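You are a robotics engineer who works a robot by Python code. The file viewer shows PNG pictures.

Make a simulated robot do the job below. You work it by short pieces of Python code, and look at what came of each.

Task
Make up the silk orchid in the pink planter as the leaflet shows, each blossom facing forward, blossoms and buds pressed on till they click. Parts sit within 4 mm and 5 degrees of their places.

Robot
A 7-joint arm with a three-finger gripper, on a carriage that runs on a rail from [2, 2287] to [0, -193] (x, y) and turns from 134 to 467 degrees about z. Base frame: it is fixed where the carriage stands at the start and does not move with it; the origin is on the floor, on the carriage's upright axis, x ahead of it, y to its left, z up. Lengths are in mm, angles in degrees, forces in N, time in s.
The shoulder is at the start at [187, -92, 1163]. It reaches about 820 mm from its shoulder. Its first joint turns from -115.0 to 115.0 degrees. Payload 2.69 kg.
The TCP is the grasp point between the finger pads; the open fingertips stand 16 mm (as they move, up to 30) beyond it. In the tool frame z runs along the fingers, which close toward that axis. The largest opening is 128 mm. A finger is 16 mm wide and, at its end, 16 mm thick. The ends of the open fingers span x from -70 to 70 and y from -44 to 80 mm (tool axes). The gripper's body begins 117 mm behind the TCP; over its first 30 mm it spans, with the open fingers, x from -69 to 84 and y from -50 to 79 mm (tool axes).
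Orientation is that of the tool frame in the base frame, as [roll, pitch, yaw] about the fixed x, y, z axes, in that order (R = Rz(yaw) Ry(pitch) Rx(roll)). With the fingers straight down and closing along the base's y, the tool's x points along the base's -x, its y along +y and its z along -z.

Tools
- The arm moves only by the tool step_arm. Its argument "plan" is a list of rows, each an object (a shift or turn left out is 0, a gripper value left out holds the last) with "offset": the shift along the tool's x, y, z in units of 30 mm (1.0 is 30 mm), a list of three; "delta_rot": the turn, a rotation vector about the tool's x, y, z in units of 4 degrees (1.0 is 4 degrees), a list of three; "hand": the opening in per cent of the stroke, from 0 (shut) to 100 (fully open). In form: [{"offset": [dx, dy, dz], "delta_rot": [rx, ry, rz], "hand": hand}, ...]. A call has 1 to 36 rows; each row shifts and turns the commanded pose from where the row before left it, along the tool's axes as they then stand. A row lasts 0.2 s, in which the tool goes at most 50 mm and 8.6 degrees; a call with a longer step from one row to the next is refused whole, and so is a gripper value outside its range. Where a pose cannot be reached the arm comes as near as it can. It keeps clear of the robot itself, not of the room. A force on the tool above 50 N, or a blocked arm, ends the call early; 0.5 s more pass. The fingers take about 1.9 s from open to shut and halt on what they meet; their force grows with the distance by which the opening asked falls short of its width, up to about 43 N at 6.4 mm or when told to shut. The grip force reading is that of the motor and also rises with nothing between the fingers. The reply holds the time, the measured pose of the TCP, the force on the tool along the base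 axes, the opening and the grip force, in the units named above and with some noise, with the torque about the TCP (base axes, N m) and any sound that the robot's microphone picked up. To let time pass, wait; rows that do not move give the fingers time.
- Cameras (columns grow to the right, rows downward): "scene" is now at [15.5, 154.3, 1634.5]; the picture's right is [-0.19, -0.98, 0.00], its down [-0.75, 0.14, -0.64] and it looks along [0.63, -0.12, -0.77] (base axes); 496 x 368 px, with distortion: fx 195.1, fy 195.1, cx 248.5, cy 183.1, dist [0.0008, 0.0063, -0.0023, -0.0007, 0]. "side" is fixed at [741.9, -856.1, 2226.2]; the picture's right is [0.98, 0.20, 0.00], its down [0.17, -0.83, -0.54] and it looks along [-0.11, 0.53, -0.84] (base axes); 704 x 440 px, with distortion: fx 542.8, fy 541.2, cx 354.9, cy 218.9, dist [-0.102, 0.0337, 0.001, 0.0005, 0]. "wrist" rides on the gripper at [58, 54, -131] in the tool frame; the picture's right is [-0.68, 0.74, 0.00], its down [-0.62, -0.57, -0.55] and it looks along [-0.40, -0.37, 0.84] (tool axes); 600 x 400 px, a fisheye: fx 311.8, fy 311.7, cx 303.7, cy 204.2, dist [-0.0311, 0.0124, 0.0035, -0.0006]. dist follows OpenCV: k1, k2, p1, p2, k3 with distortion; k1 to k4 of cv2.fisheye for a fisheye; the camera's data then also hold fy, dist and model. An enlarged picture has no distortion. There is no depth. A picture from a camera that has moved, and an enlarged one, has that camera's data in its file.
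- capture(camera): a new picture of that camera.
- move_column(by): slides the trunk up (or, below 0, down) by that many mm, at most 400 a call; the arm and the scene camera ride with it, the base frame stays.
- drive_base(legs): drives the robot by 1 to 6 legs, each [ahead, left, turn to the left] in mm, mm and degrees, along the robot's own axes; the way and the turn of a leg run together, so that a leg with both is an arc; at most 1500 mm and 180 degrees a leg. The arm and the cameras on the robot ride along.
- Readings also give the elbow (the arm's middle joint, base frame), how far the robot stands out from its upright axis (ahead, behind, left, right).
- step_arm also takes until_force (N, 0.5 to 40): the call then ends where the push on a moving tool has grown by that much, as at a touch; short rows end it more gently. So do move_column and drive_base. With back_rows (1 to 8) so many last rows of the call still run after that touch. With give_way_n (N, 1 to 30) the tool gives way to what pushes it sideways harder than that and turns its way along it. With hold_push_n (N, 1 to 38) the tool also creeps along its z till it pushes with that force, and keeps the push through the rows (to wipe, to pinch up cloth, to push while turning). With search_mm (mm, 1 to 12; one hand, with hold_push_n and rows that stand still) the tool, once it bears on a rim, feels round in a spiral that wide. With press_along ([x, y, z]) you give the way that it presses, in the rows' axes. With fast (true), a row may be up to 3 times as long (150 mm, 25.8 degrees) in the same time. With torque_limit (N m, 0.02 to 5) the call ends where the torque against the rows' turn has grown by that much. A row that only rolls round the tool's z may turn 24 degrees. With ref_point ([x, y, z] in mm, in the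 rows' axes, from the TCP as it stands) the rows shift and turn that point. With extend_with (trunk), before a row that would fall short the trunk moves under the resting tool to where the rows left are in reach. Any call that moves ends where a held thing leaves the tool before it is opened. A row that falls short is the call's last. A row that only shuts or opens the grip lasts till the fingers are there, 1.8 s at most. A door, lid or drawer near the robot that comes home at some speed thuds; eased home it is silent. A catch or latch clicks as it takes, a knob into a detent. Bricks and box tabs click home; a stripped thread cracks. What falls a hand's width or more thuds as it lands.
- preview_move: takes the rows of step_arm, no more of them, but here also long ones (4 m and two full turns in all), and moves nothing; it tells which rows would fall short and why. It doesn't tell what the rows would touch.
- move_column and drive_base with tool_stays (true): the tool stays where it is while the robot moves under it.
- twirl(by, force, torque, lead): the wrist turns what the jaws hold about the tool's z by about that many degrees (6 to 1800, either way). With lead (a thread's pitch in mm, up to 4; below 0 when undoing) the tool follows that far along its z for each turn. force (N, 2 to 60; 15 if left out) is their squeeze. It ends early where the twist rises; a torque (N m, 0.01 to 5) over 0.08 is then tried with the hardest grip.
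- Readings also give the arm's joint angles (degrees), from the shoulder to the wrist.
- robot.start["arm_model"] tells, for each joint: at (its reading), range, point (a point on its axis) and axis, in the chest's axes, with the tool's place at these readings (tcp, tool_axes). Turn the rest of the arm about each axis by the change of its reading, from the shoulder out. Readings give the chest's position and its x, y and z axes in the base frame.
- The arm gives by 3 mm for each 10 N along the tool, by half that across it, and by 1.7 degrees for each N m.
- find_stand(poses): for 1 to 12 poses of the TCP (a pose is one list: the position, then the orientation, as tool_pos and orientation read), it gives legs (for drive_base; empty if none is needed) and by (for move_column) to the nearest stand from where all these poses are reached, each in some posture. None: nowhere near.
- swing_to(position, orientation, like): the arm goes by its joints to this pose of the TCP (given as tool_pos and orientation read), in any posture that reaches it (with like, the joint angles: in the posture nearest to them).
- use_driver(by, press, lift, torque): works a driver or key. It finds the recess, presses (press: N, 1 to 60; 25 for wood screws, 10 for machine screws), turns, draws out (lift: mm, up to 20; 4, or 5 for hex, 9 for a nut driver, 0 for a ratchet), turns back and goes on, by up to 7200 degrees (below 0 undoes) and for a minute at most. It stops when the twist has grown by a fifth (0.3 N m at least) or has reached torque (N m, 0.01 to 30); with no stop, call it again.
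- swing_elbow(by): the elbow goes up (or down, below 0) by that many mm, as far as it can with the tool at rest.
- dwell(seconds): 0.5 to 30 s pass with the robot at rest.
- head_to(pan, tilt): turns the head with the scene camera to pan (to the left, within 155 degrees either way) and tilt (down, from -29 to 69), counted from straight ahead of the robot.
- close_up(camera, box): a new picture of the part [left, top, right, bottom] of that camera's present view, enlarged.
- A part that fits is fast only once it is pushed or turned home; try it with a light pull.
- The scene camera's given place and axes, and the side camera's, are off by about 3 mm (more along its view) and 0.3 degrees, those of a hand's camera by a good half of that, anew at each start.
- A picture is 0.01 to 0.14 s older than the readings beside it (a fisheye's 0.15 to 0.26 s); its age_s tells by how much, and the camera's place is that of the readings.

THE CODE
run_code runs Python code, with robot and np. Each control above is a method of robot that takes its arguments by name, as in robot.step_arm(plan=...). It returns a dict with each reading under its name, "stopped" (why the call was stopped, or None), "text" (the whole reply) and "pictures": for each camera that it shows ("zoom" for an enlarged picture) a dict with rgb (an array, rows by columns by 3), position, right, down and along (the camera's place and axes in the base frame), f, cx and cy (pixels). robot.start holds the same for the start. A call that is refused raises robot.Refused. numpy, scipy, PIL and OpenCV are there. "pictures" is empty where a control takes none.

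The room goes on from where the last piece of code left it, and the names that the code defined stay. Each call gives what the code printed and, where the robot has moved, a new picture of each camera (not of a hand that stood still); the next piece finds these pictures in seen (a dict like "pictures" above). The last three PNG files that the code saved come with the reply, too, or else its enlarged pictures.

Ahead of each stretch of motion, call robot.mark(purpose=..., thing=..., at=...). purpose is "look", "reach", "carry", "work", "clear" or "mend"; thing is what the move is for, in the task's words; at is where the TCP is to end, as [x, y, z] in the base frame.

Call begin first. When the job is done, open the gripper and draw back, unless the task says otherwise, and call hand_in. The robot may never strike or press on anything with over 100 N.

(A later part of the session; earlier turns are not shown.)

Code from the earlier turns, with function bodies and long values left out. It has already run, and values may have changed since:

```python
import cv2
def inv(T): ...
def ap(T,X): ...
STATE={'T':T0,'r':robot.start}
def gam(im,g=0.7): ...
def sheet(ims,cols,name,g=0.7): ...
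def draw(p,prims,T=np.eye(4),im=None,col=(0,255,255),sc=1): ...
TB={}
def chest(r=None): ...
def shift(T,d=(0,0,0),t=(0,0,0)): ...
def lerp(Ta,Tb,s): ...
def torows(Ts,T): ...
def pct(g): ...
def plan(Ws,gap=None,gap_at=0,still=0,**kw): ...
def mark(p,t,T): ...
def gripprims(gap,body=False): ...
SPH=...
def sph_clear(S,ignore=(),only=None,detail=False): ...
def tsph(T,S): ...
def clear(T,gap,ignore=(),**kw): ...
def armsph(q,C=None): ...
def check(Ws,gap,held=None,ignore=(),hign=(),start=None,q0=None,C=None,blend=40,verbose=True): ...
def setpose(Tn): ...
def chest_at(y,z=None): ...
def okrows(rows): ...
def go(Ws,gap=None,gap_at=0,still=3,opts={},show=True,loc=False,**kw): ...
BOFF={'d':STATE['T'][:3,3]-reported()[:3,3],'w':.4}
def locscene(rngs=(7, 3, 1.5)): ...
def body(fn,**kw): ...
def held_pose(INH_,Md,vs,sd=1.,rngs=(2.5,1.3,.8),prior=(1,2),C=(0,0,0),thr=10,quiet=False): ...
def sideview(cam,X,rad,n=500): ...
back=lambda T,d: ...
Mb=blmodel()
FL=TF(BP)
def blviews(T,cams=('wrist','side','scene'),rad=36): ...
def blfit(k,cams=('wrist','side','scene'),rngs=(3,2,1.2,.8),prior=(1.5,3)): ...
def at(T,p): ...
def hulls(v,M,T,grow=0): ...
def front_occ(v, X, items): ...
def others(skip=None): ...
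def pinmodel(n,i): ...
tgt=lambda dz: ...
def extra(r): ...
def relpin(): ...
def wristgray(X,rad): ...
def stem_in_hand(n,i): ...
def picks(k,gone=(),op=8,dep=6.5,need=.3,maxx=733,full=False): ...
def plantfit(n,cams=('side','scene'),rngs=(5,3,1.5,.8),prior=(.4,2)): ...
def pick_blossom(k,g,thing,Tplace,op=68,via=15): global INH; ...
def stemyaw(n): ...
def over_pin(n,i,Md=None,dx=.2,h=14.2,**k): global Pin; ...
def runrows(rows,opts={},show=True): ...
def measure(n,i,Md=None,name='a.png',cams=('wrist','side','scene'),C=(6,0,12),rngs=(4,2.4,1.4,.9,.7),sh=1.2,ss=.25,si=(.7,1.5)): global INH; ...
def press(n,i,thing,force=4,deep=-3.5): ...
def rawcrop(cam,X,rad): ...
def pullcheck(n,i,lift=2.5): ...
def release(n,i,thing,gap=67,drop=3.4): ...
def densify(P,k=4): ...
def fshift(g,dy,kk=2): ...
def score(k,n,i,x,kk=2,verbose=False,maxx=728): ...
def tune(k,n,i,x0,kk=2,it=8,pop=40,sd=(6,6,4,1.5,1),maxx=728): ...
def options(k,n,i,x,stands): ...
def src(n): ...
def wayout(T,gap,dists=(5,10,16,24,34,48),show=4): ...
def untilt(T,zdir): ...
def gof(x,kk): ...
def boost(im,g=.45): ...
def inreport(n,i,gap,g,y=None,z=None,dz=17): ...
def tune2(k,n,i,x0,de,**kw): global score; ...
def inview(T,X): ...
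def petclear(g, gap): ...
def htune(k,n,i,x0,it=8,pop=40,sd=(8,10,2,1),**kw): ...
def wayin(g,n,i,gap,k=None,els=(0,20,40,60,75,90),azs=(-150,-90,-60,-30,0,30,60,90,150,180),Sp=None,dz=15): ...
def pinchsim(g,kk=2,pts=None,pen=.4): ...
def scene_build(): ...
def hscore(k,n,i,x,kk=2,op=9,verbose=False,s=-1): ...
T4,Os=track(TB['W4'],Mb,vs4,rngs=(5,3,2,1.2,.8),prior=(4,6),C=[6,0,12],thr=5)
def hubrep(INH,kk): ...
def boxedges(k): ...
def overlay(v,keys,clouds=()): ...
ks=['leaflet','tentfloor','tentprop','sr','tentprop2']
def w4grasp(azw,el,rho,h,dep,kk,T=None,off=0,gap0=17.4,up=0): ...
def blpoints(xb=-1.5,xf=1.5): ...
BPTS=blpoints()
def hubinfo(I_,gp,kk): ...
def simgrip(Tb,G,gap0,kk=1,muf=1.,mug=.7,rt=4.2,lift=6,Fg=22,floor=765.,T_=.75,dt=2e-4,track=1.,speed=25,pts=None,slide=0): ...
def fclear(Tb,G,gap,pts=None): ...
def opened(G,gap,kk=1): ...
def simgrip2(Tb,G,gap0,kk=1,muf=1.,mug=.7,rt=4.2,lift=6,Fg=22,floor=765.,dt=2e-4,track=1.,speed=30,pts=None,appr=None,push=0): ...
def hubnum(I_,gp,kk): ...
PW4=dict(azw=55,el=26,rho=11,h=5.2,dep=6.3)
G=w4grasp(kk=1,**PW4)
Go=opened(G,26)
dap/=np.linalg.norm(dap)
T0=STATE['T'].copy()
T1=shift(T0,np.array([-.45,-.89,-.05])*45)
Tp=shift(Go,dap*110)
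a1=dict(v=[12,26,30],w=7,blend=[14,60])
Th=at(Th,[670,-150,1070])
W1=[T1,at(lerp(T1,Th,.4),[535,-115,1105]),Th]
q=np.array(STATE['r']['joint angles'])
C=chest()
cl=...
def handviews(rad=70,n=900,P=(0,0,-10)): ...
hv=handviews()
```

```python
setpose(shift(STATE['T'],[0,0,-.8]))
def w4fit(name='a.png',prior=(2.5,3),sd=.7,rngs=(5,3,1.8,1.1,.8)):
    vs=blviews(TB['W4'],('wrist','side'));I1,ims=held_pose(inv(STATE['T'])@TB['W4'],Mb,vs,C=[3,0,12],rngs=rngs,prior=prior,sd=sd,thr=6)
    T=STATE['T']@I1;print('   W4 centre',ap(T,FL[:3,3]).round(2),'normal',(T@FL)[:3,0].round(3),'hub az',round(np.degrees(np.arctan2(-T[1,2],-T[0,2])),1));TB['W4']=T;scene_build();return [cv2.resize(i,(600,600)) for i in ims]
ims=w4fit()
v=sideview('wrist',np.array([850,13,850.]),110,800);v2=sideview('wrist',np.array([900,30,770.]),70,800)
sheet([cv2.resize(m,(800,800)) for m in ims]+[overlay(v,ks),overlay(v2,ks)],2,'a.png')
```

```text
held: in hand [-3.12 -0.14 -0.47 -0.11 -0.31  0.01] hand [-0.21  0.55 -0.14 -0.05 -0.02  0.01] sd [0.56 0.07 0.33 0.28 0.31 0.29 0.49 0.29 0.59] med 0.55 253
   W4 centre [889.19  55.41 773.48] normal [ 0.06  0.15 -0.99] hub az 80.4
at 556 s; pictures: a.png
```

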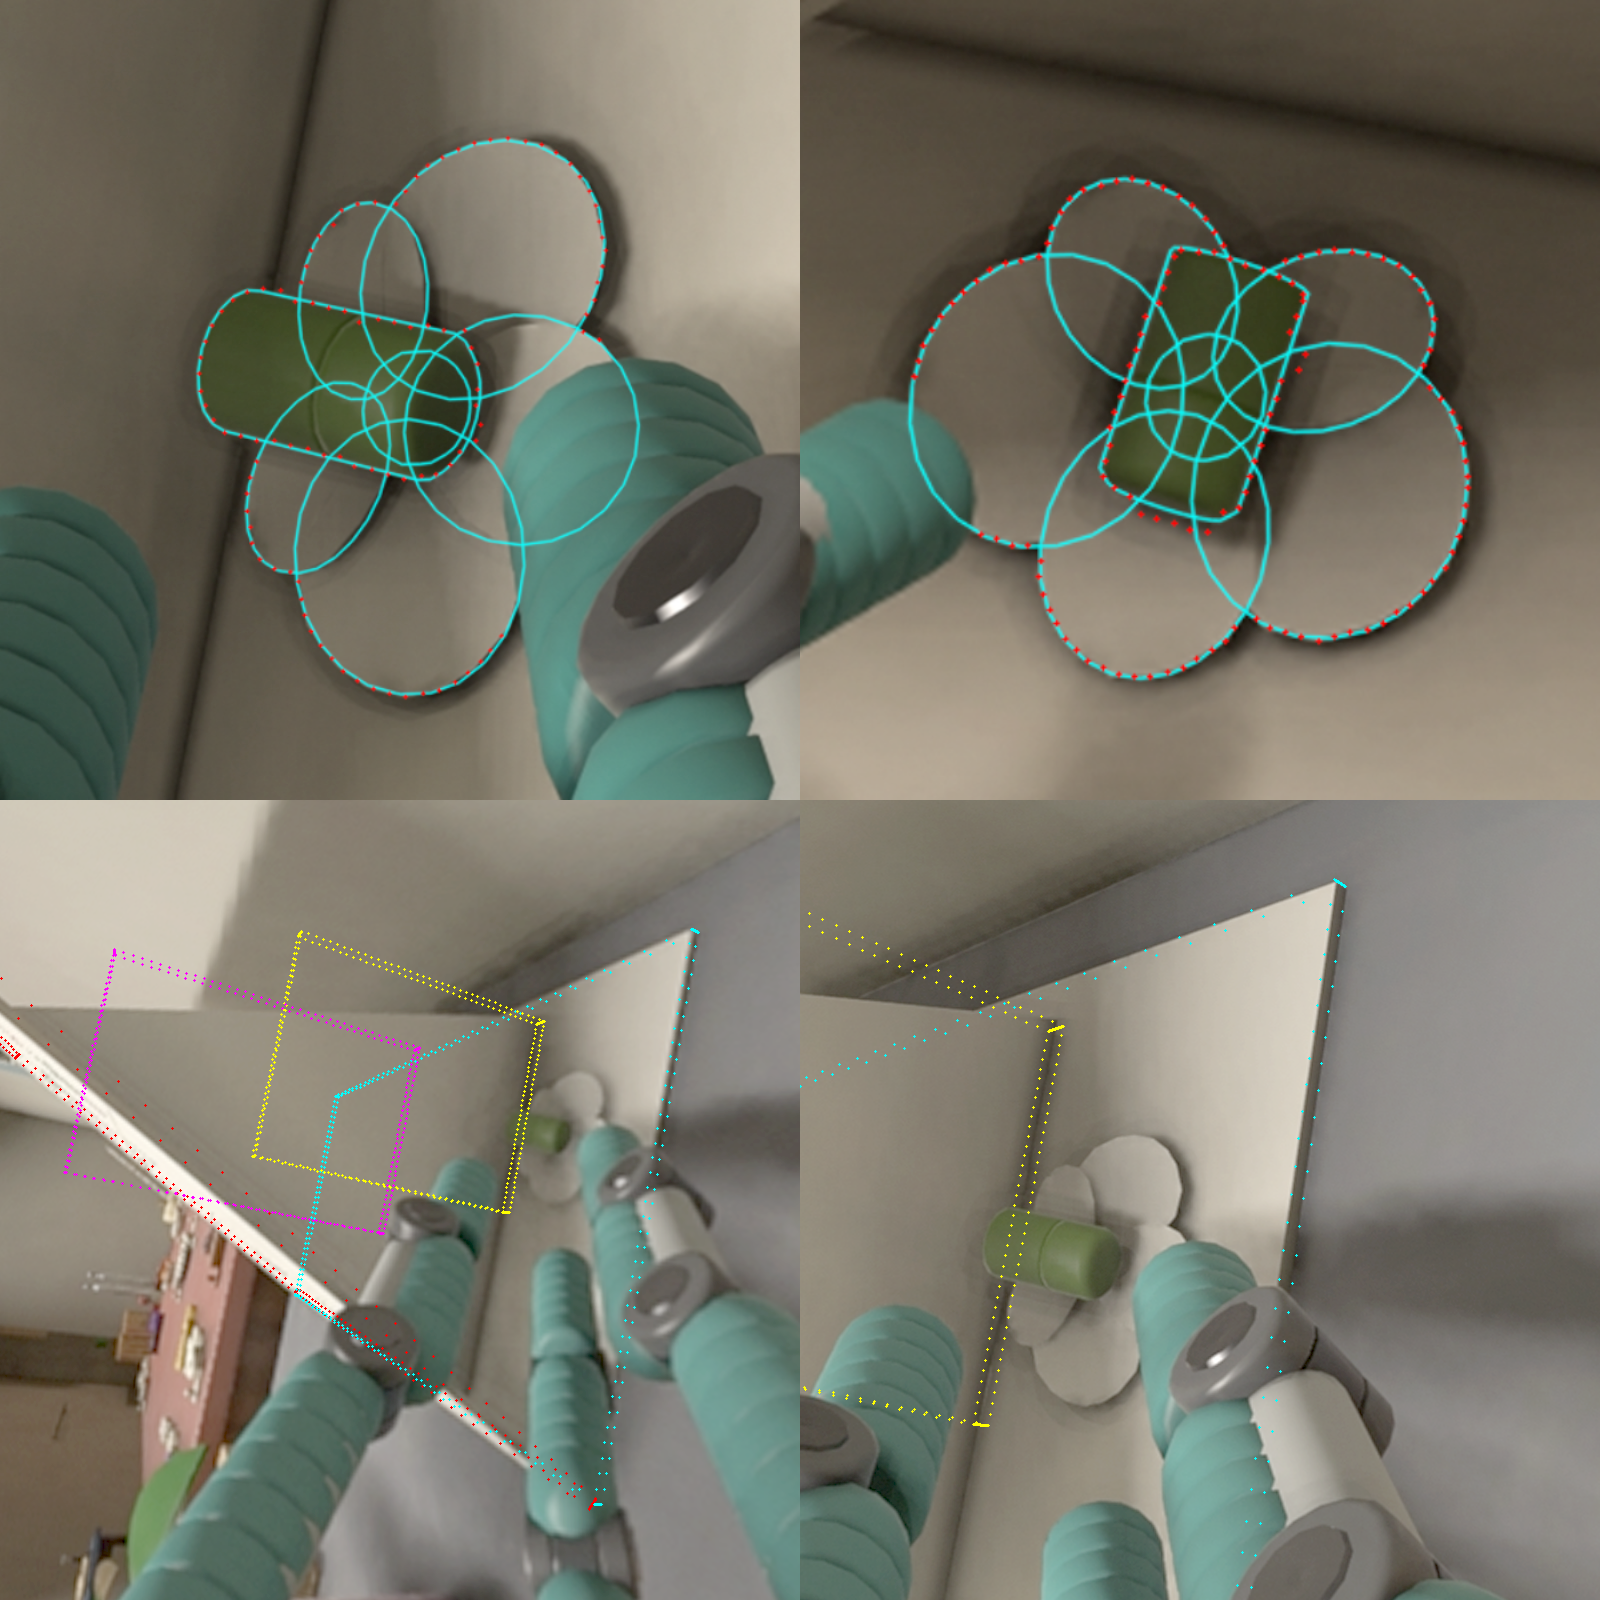

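```python
scene_build()
print(STATE['r']['finger_gap'],dap,STATE['T'][:3,3])
for el in (24,25,26):
    P_=dict(PW4);P_['el']=el
    G=w4grasp(kk=1,**P_);gap=27.2;Go=opened(G,gap)
    print(el,'G',G[:3,3].round(1),'wrist',ap(G,[0,0,-280]).round(0),'clear open',clear(Go,gap,('W4',)),'closed',clear(G,17.4,('W4',)),'fclear',fclear(TB['W4'],Go,gap).round(1),fclear(TB['W4'],G,17.4).round(1))
    for d in (0,7,14,20,30,50,70):
        T_=shift(back(Go,min(d,7)),-np.array(dap)*0+np.array(dap)*max(d-7,0))
        print('    ',d,T_[:3,3].round(1),clear(T_,gap,('W4',)),fclear(TB['W4'],T_,gap).round(1))
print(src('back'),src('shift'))
```

```text
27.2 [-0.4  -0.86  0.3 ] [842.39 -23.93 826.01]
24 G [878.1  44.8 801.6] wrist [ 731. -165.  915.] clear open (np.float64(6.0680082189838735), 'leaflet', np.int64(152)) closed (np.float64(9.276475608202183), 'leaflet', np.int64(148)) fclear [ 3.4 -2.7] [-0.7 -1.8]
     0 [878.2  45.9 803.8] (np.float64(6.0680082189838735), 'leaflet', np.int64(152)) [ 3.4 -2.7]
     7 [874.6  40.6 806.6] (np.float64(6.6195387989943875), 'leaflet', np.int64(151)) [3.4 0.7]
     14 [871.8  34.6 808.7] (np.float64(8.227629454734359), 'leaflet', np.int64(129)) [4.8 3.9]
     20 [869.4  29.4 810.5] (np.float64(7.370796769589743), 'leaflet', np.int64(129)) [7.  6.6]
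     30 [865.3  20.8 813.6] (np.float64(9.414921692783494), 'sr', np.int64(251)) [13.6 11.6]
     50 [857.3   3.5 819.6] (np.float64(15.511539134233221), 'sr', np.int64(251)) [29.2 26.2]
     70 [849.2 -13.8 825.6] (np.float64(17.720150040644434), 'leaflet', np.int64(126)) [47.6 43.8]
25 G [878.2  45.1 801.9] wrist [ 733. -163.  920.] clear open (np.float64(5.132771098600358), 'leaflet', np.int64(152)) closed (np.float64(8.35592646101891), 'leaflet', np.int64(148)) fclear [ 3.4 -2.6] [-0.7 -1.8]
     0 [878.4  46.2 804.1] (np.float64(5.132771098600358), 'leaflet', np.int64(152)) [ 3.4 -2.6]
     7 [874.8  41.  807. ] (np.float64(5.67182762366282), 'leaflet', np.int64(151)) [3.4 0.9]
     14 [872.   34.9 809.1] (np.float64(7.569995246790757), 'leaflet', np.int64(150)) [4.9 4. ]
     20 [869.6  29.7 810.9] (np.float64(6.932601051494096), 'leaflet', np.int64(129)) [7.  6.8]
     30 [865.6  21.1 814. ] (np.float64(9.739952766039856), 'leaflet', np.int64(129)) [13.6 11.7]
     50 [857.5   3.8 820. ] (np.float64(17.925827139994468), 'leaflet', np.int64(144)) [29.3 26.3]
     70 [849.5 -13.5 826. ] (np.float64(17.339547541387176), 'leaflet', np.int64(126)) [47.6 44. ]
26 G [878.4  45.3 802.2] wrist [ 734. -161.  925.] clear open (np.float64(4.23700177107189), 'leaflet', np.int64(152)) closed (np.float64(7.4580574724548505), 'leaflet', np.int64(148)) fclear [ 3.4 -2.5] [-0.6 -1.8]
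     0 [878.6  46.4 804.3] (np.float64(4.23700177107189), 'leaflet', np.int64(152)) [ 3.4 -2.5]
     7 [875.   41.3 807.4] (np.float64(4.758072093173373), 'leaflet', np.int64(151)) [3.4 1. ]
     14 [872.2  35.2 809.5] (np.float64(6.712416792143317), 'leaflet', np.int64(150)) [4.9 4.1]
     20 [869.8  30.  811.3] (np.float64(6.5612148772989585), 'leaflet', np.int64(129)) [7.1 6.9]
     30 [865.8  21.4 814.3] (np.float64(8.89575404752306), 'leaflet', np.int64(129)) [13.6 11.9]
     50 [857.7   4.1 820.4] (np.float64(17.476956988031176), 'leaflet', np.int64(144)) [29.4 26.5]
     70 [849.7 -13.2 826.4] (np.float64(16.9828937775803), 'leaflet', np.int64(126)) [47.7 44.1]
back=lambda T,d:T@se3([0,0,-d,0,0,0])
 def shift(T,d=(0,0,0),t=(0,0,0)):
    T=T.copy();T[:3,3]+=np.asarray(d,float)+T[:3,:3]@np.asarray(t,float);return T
at 556 s; pictures: none, as the robot has not moved
```

```python
PW4['el']=25.3
G=w4grasp(kk=1,**PW4);gap=27.2;Go=opened(G,gap)
Ta=shift(back(Go,7),np.array(dap)*13)
check([Ta],gap,ignore=('W4',))
mark('reach','white blossom',G)
r=go([Ta],opts=dict(until_force=5),loc=True)
ims=w4fit()
from PIL import Image
Image.fromarray(np.hstack(ims)).save('a.png')
```

```text
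leg 0 {'hand': (6.8, 'leaflet', 1.0)}
  ik err 0.2 q [-17.  22.  74.  34.  53.  66.  85.]
t 558.7 pos [869.7, 28.1, 809.1] F [0.36, 0.45, -0.06] M [-0.01, -0.02, 0.01] gap 27.2 gf 0.1 q [-17, 22, 74, 35, 53, 66, 84] 
   no landmarks
   pose [869.73  29.46 810.77] err [ 0.09 -0.35 -0.29] [-0.03  0.01  0.07]
   held: in hand [ 0.6   0.82 -0.56 -0.3   0.24  0.2 ] hand [-0.7  -0.38 -0.53 -0.01 -0.04  0.02] sd [0.64 0.13 0.36 0.51 0.4  0.53 0.48 0.21 0.58] med 0.53 134
   W4 centre [889.27  55.76 772.93] normal [ 0.07  0.15 -0.99] hub az 80.7
at 559 s; pictures: scene, wrist, side, z.png, a.png
```

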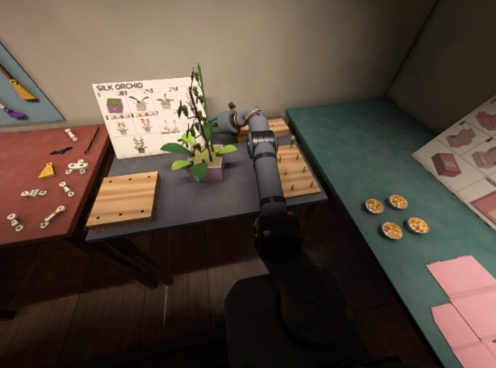

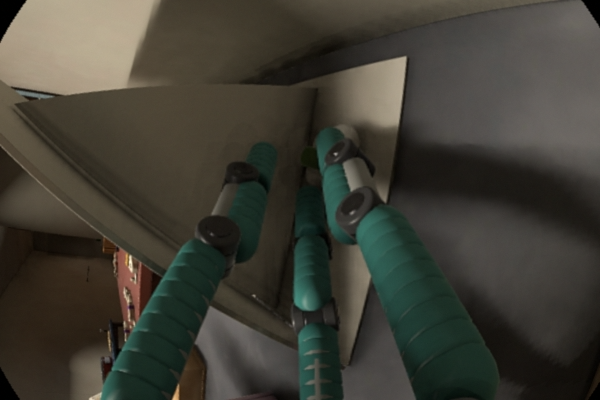

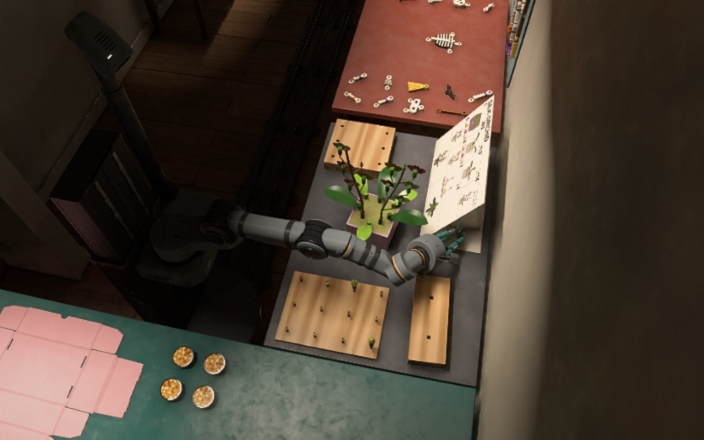

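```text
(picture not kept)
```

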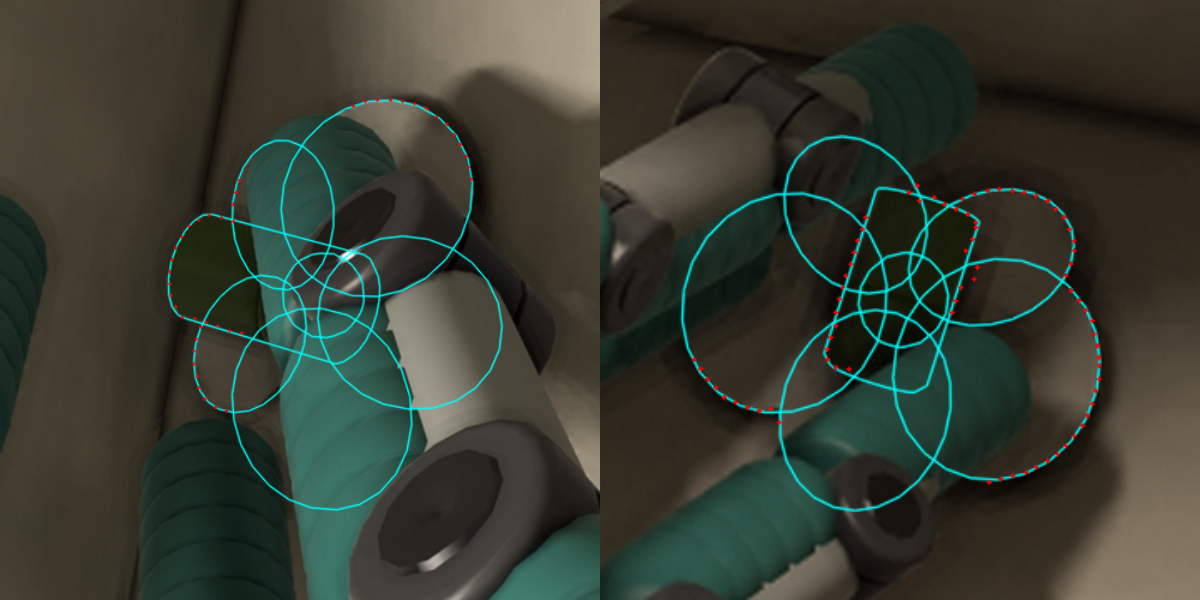

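```python
G=w4grasp(kk=1,**PW4);gap=27.2;Go=opened(G,gap)
Ws=[back(Go,7),back(Go,1)]
check(Ws,gap,ignore=('W4',),blend=4)
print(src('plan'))
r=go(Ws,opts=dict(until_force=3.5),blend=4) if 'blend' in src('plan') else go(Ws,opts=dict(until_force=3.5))
ims=w4fit()
Image.fromarray(np.hstack(ims)).save('a.png')
```

```text
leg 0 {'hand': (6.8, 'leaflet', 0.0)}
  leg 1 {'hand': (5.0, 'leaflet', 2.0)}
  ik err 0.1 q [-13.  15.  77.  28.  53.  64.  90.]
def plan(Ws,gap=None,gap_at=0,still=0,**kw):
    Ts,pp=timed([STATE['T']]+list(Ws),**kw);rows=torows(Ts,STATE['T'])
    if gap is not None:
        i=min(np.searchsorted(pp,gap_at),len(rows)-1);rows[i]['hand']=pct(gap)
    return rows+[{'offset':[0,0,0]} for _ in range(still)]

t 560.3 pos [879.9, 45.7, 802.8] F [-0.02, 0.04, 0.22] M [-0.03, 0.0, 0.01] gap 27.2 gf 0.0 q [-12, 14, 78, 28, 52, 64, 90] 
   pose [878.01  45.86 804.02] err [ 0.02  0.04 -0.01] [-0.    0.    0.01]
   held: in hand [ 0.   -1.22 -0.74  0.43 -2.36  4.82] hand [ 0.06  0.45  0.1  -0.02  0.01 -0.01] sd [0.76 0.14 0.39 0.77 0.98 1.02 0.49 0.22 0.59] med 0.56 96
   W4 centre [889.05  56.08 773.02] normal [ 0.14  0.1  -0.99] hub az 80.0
at 560 s; pictures: scene, wrist, side, z.png, a.png
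```

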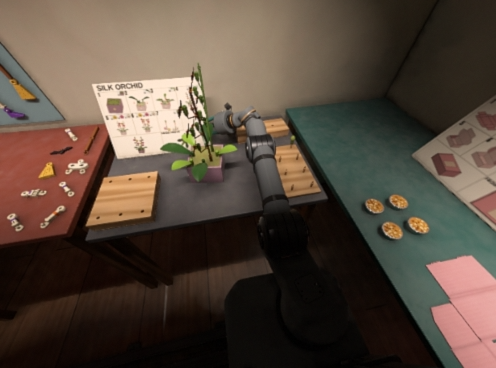

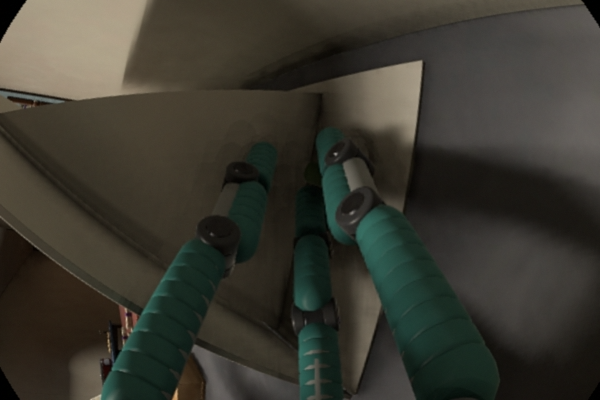

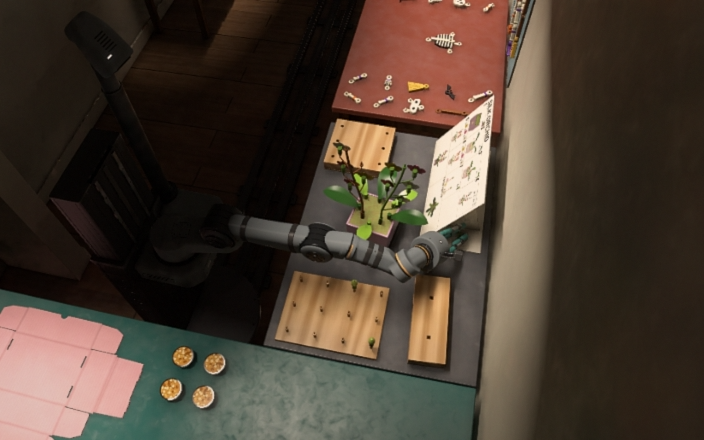

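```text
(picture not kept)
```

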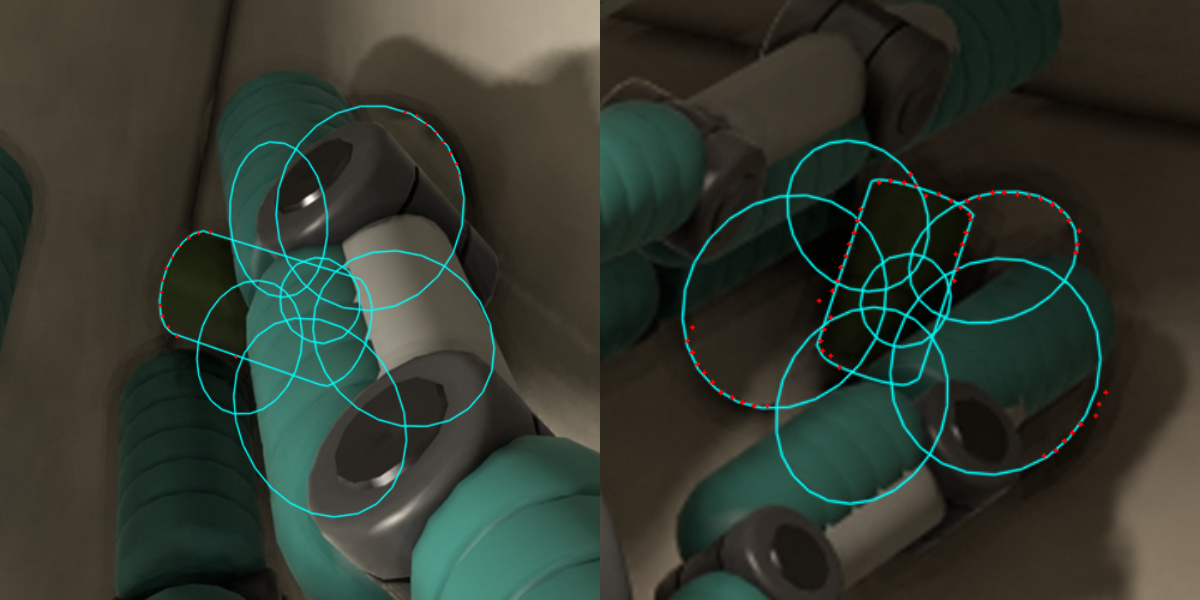

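```python
print(hubinfo(inv(G)@TB['W4'],17.4,1))
print(G[:3,3]-STATE['T'][:3,3], inv(STATE['T'])[:3,:3]@(G[:3,3]-STATE['T'][:3,3]))
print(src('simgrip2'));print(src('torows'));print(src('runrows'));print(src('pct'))
print(fclear(TB['W4'],G,17.4),fclear(TB['W4'],STATE['T'],27.2))
```

```text
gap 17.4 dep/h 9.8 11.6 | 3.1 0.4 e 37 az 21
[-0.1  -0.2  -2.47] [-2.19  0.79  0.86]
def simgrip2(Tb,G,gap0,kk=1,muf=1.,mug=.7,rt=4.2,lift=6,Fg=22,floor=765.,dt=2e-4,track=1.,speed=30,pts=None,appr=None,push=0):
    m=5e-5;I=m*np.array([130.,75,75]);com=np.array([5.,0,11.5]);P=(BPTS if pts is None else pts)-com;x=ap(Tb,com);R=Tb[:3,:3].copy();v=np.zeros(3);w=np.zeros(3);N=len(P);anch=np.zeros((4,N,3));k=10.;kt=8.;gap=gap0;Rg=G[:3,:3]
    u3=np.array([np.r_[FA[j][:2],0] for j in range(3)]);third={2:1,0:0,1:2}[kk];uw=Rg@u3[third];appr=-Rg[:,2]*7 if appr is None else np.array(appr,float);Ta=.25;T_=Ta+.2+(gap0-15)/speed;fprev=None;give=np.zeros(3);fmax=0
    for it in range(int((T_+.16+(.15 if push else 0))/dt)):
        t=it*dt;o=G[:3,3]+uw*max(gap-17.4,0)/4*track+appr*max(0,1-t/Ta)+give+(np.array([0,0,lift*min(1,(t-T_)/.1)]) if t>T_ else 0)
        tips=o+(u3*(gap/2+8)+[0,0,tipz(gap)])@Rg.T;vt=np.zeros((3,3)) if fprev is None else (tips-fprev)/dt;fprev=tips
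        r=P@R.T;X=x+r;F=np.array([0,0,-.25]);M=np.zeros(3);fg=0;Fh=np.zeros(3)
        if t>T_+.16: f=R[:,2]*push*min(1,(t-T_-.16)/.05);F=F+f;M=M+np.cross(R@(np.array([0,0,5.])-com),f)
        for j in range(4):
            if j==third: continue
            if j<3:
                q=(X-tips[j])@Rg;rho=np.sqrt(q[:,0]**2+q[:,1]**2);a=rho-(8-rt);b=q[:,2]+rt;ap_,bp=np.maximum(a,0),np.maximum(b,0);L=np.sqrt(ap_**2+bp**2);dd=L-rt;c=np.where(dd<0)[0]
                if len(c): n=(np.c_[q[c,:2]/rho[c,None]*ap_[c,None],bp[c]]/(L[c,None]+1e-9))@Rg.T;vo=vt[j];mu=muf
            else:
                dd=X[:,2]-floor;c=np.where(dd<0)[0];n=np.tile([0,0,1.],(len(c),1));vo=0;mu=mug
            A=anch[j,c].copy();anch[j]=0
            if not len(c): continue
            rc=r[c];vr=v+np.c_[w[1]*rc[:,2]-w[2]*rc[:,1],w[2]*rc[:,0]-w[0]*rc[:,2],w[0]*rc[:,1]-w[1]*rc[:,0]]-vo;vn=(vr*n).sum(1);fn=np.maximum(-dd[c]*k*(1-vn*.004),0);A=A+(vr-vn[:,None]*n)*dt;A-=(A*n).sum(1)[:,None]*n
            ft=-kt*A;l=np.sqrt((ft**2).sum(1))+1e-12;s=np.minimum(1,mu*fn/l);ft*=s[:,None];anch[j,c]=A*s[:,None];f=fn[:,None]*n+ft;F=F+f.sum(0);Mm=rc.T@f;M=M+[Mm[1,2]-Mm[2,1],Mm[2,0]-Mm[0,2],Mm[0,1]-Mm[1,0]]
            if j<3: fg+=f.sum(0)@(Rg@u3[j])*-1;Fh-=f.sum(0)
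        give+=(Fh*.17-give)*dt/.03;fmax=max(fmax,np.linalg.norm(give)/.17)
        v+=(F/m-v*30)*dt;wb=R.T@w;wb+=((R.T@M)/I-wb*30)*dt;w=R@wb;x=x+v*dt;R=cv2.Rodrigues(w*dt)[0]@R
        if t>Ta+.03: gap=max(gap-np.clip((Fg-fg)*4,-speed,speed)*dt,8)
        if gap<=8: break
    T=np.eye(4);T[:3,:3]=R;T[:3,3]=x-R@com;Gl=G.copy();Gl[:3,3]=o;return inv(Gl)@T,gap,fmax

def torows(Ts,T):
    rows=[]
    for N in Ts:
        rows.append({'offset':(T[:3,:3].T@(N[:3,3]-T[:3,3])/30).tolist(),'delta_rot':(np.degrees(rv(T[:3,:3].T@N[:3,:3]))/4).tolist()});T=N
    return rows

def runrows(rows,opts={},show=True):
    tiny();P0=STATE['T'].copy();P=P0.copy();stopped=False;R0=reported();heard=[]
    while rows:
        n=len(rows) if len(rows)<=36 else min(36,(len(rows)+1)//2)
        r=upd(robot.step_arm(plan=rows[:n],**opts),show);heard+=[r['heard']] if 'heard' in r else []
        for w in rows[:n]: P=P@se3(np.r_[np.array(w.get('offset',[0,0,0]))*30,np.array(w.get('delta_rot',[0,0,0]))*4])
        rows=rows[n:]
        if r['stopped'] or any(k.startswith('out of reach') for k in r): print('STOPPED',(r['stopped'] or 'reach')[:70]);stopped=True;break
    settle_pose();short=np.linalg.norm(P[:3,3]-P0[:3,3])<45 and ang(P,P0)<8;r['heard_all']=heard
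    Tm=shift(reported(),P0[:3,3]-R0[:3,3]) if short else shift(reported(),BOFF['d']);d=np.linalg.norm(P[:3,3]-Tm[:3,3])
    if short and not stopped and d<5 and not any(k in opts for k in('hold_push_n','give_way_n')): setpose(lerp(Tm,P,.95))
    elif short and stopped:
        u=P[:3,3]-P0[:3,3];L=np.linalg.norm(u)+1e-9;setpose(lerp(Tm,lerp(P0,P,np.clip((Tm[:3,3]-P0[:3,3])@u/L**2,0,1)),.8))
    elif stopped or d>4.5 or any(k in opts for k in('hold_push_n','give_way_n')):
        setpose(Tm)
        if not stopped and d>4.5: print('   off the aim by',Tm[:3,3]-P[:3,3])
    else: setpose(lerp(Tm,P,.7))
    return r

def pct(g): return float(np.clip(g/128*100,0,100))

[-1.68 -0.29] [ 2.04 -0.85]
at 560 s; pictures: none, as the robot has not moved
```

```python
import time
Tb=TB['W4'].copy();fl=ap(Tb,BPTS)[:,2].min();print('floor',fl)
t0=time.time()
for name,G_ in [('G',G),('deeper1',back(G,-1)),('shallow1',back(G,1)),('up1',shift(G,[0,0,1])),('down1',shift(G,[0,0,-1]))]:
    I_,gp,fm=simgrip2(Tb,G_,27.2,floor=fl,appr=-G[:3,2]*1.5,push=5)
    print(name,hubinfo(I_,gp,1),round(fm,1),round(time.time()-t0,1))
```

```text
floor 767.110911997269
G gap 17.5 dep/h 8.7 9.1 | 3.6 0.9 e 38 az 16 5.0 7.1
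deeper1 gap 17.3 dep/h 9.2 8.5 | 4.8 1.7 e 40 az 12 5.0 15.0
shallow1 gap 17.4 dep/h 7.7 8.8 | 2.5 0.4 e 39 az 17 5.0 22.5
up1 gap 17.3 dep/h 7.4 7.5 | 2.8 -0.1 e 37 az 19 5.0 30.0
down1 gap 15.2 dep/h 69.5 -76.0 | 67.7 -78.9 e 38 az 16 3.9 37.7
at 560 s; pictures: none, as the robot has not moved
```

```python
t0=time.time()
hz=Tb[:3,2];pz=np.cross(G[:3,2],[0,0,1]);pz/=np.linalg.norm(pz);print(hz,pz)
fw_=np.cross([0,0,1],pz);print(fw_)
for df,dz,dl in [(1,0,0),(2,0,0),(1,-1,0),(2,-1,0),(1,1,0),(2,1,0),(3,0,0),(1,0,1),(1,0,-1),(2,0,1),(2,0,-1)]:
    G_=shift(G,fw_*df+np.array([0,0,dz])+pz*dl)
    I_,gp,fm=simgrip2(Tb,G_,27.2,floor=fl,appr=STATE['T'][:3,3]-opened(G_,27.2)[:3,3],push=5)
    print((df,dz,dl),hubinfo(I_,gp,1),round(fm,1),round(time.time()-t0,1))
```

```text
[-0.16 -0.91 -0.38] [ 0.82 -0.57  0.  ]
[ 0.57  0.82 -0.  ]
(1, 0, 0) gap 17.5 dep/h 9.2 8.6 | 4.0 0.4 e 39 az 15 5.0 6.7
(2, 0, 0) gap 17.4 dep/h 9.5 7.6 | 4.7 0.1 e 40 az 13 5.0 14.6
(1, -1, 0) gap 17.8 dep/h 11.0 12.1 | 3.5 1.4 e 44 az 15 5.0 22.7
(2, -1, 0) gap 18.1 dep/h 12.4 14.0 | 2.2 0.6 e 49 az 17 5.0 30.4
(1, 1, 0) gap 17.4 dep/h 8.3 7.1 | 3.3 -1.2 e 37 az 19 5.0 36.2
(2, 1, 0) gap 16.7 dep/h 6.5 2.4 | 6.2 1.7 e 28 az 7 4.4 43.4
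(3, 0, 0) gap 16.7 dep/h 7.7 3.2 | 7.5 2.9 e 37 az 5 5.0 48.8
(1, 0, 1) gap 16.8 dep/h 7.1 5.4 | 5.7 3.2 e 39 az 8 5.0 54.4
(1, 0, -1) gap 17.7 dep/h 9.9 8.7 | 3.7 -1.1 e 40 az 16 5.0 60.2
(2, 0, 1) gap 17.1 dep/h 8.7 7.1 | 5.0 1.4 e 39 az 12 5.0 65.9
(2, 0, -1) gap 17.5 dep/h 10.3 7.7 | 4.5 -1.3 e 40 az 15 5.0 71.4
at 560 s; pictures: none, as the robot has not moved
```

```python
G=shift(G,fw_*1.7+np.array([0,0,.3])+pz*.8)
print(clear(opened(G,27.2),27.2,('W4',)),ap(G,[0,0,-280]))
Ts=[opened(G,27.2),opened(G,23.9),opened(G,20.6),opened(G,17.4)]
rows=torows(Ts,STATE['T'])
for w,g_ in zip(rows[1:],(23.9,20.6,17.3)): w['hand']=pct(g_)
rows+= [{'offset':[0,0,0],'hand':pct(11)}]+[{'offset':[0,0,0]}]*4
print(okrows(rows))
r=runrows(rows)
print(r['text'][:600])
```

```text
(np.float64(4.934566117918877), 'leaflet', np.int64(152)) [ 734.73 -160.98  921.39]
(True, 'every row is in reach')
t 563.0 pos [881.7, 46.0, 800.4] F [-0.16, 0.13, 0.02] M [-0.01, 0.01, 0.01] gap 16.5 gf 25.1 q [-10, 11, 79, 25, 52, 64, 92] 
time_s: 563.0
tool_pos: [881.7, 46.0, 800.4]
orientation: [-145.5, -58.6, 16.4]
force: [0.0, -0.1, -0.6]
mean force: [-0.16, 0.13, 0.02]
ft_torque: [-0.01, 0.01, 0.01]
finger_gap: 16.5
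gripper_force: 25.1
joint angles: [-9.8, 10.7, 79.3, 24.9, 51.5, 63.7, 92.0]
elbow: [503.6, -156.3, 942.7]
joints allow a turn about the tool's z of: [80.0, -280.0]
trunk travel left (down, up): [-543.0, 447.0]
robot x, y, heading: [-0.6, -168.9, -0.7]
stands out: [914.0, 219.0, 2668.0, 235.0]
chest position: [-2.0, -169.5, 924.9]
chest axes: [[0.9999, -0.0144, 0.0], [0.0144, 0.9999, 0.0], [0.0, 0.0, 1.0]]
head
at 563 s; pictures: scene, wrist, side, z.png
```

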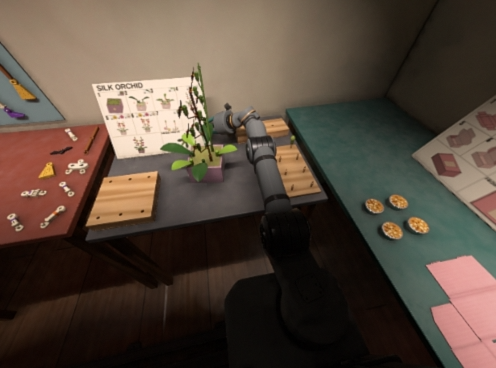

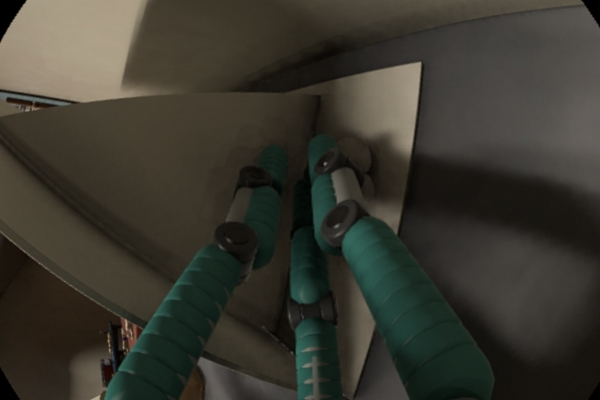

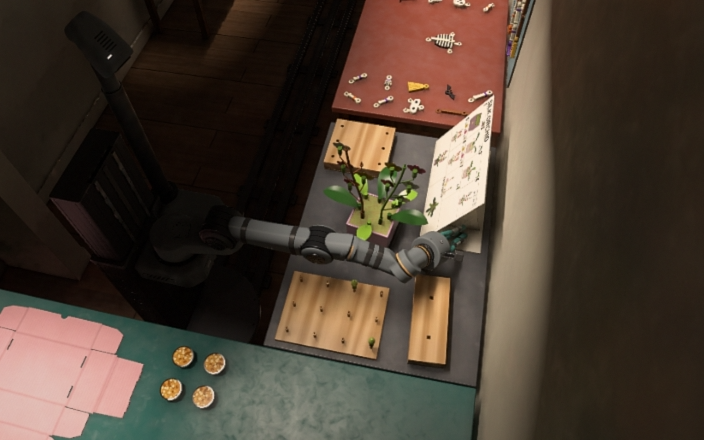

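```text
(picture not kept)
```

```python
I_,gp,fm=simgrip2(Tb,G,27.2,floor=fl,appr=np.zeros(3)-fw_*2,push=0,lift=0);print(hubinfo(I_,gp,1))
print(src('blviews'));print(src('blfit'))
vs=blviews(STATE['T']@I_,('wrist','side'))
Image.fromarray(np.hstack([cv2.resize(gam(v['rgb']) if 'gam' in globals() else v['rgb'],(600,600)) for v in vs])).save('b.png')
I1,ims=held_pose(I_,Mb,vs,C=[3,0,12],rngs=(6,4,2.5,1.5,1.,.8),prior=(3,12),sd=.7,thr=6)
hubrep(I1,1)
Image.fromarray(np.hstack([cv2.resize(i,(600,600)) for i in ims])).save('a.png')
```

```text
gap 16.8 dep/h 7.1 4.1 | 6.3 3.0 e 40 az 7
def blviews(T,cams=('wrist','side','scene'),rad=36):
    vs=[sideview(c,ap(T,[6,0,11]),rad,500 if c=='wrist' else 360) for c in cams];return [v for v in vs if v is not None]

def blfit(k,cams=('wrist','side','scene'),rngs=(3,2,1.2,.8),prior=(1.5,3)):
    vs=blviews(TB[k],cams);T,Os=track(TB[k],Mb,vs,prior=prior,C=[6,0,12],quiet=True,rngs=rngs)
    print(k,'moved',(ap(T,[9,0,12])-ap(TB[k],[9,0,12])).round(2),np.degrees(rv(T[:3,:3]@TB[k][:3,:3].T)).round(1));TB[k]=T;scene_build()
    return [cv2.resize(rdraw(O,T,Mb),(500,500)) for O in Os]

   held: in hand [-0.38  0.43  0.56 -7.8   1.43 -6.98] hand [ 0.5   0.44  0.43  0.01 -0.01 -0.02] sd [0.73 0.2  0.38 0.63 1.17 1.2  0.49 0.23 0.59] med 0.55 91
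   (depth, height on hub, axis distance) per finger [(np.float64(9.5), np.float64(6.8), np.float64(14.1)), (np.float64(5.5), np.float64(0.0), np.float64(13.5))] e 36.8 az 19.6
at 563 s; pictures: b.png, a.png
```

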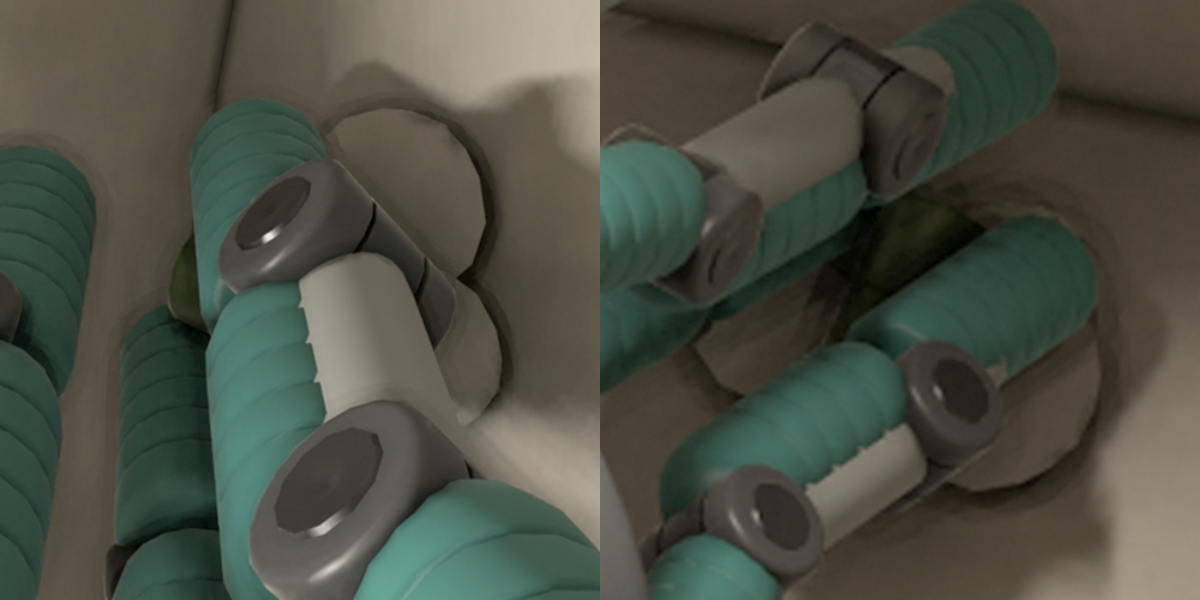

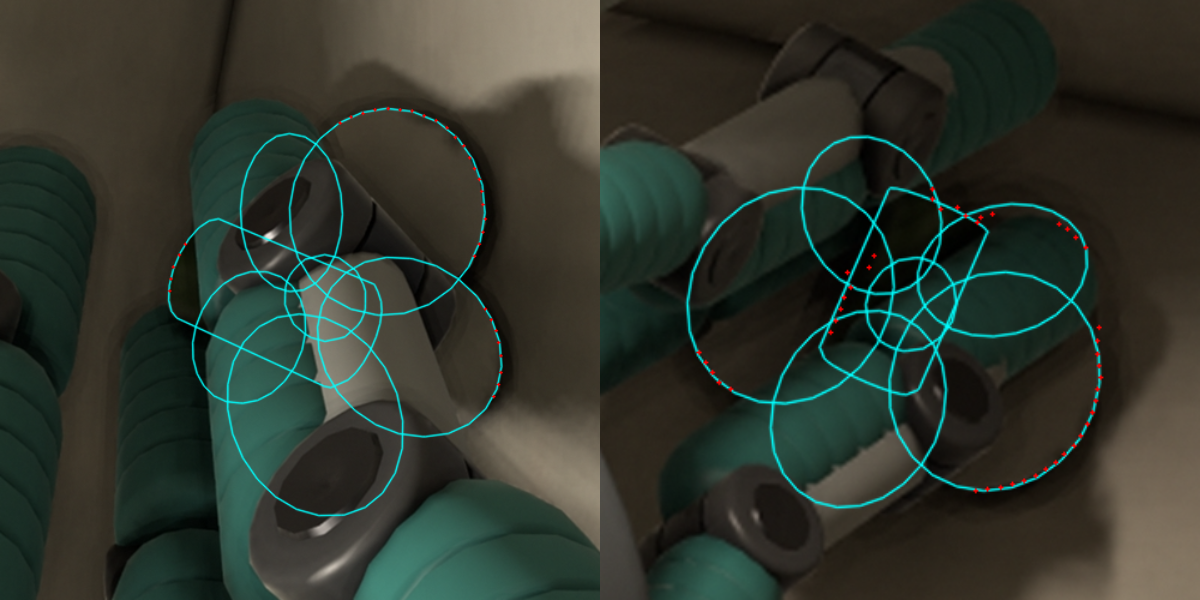

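```python
INH=I1.copy()
del TB['W4'];scene_build();held=tsph(INH,SPH['bl']);g=inv(INH);gap=16.5
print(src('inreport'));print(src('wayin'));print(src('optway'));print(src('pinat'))
w,Ph=inreport('n',4,gap,g)
```

```text
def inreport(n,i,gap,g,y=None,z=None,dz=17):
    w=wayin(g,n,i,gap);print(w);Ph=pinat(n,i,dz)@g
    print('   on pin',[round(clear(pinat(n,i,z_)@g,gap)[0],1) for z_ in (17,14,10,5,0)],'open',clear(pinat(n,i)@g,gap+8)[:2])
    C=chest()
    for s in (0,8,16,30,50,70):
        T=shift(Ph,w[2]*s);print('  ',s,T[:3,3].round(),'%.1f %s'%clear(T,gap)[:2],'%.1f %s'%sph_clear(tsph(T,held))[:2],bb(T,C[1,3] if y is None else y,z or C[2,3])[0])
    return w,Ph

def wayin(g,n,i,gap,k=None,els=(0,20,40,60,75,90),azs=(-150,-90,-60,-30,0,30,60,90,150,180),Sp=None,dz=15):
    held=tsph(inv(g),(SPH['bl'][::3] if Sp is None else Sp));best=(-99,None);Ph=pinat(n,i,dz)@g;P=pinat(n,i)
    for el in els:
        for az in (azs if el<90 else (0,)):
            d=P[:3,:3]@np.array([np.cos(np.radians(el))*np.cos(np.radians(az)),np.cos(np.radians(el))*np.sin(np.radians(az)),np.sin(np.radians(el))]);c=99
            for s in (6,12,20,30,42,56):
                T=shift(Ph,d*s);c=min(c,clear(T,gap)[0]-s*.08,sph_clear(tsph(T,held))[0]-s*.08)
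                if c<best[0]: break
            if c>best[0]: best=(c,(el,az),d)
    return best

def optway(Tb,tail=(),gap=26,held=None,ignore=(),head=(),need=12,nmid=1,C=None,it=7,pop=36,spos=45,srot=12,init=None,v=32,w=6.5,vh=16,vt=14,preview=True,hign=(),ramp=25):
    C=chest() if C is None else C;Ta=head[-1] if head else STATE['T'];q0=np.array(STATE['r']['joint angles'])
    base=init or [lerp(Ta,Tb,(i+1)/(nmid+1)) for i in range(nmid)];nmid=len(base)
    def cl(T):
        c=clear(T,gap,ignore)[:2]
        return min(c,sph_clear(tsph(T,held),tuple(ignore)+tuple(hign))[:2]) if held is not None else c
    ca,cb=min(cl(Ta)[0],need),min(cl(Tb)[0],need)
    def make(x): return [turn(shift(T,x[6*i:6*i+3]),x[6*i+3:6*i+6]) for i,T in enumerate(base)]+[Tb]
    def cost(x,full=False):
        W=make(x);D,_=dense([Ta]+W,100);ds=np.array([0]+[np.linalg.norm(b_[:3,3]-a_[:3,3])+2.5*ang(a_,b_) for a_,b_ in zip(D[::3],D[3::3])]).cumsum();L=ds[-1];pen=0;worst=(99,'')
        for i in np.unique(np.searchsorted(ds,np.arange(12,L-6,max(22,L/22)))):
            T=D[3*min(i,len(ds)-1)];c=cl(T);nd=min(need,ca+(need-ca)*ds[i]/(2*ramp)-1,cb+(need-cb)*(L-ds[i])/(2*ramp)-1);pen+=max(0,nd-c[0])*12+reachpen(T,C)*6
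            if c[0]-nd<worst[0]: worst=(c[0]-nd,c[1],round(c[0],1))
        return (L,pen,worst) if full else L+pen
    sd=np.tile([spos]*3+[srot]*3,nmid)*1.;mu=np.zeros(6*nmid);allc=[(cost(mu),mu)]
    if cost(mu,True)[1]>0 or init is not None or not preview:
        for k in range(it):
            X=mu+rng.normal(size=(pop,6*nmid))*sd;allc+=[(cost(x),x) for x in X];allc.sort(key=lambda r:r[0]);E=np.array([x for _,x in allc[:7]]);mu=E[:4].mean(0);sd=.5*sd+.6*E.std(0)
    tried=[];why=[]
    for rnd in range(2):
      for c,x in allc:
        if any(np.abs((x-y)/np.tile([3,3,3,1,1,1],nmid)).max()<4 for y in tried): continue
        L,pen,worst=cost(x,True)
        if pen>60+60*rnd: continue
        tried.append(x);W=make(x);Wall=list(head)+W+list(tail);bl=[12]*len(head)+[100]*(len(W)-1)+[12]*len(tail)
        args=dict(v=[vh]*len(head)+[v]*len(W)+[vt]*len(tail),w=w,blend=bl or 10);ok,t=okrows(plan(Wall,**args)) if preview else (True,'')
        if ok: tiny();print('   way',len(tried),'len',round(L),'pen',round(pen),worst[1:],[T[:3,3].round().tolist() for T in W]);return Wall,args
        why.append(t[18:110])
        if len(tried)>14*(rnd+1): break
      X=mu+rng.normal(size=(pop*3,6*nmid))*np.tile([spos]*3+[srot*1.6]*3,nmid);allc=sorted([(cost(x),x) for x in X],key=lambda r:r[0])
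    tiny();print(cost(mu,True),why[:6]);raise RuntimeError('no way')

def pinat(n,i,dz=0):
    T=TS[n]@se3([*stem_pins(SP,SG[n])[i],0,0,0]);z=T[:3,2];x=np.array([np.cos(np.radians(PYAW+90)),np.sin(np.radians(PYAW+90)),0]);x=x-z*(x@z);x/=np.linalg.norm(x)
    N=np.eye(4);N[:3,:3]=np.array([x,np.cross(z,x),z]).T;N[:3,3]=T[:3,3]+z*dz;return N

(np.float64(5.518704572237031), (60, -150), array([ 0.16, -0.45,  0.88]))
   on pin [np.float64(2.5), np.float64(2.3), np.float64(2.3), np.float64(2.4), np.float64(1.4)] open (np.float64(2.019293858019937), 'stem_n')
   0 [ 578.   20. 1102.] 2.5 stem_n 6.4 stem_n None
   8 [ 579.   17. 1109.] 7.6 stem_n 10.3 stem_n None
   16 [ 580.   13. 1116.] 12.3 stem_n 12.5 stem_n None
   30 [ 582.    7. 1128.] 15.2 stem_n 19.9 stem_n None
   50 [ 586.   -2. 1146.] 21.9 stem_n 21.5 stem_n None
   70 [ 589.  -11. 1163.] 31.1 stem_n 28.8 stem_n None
at 563 s; pictures: none, as the robot has not moved
```

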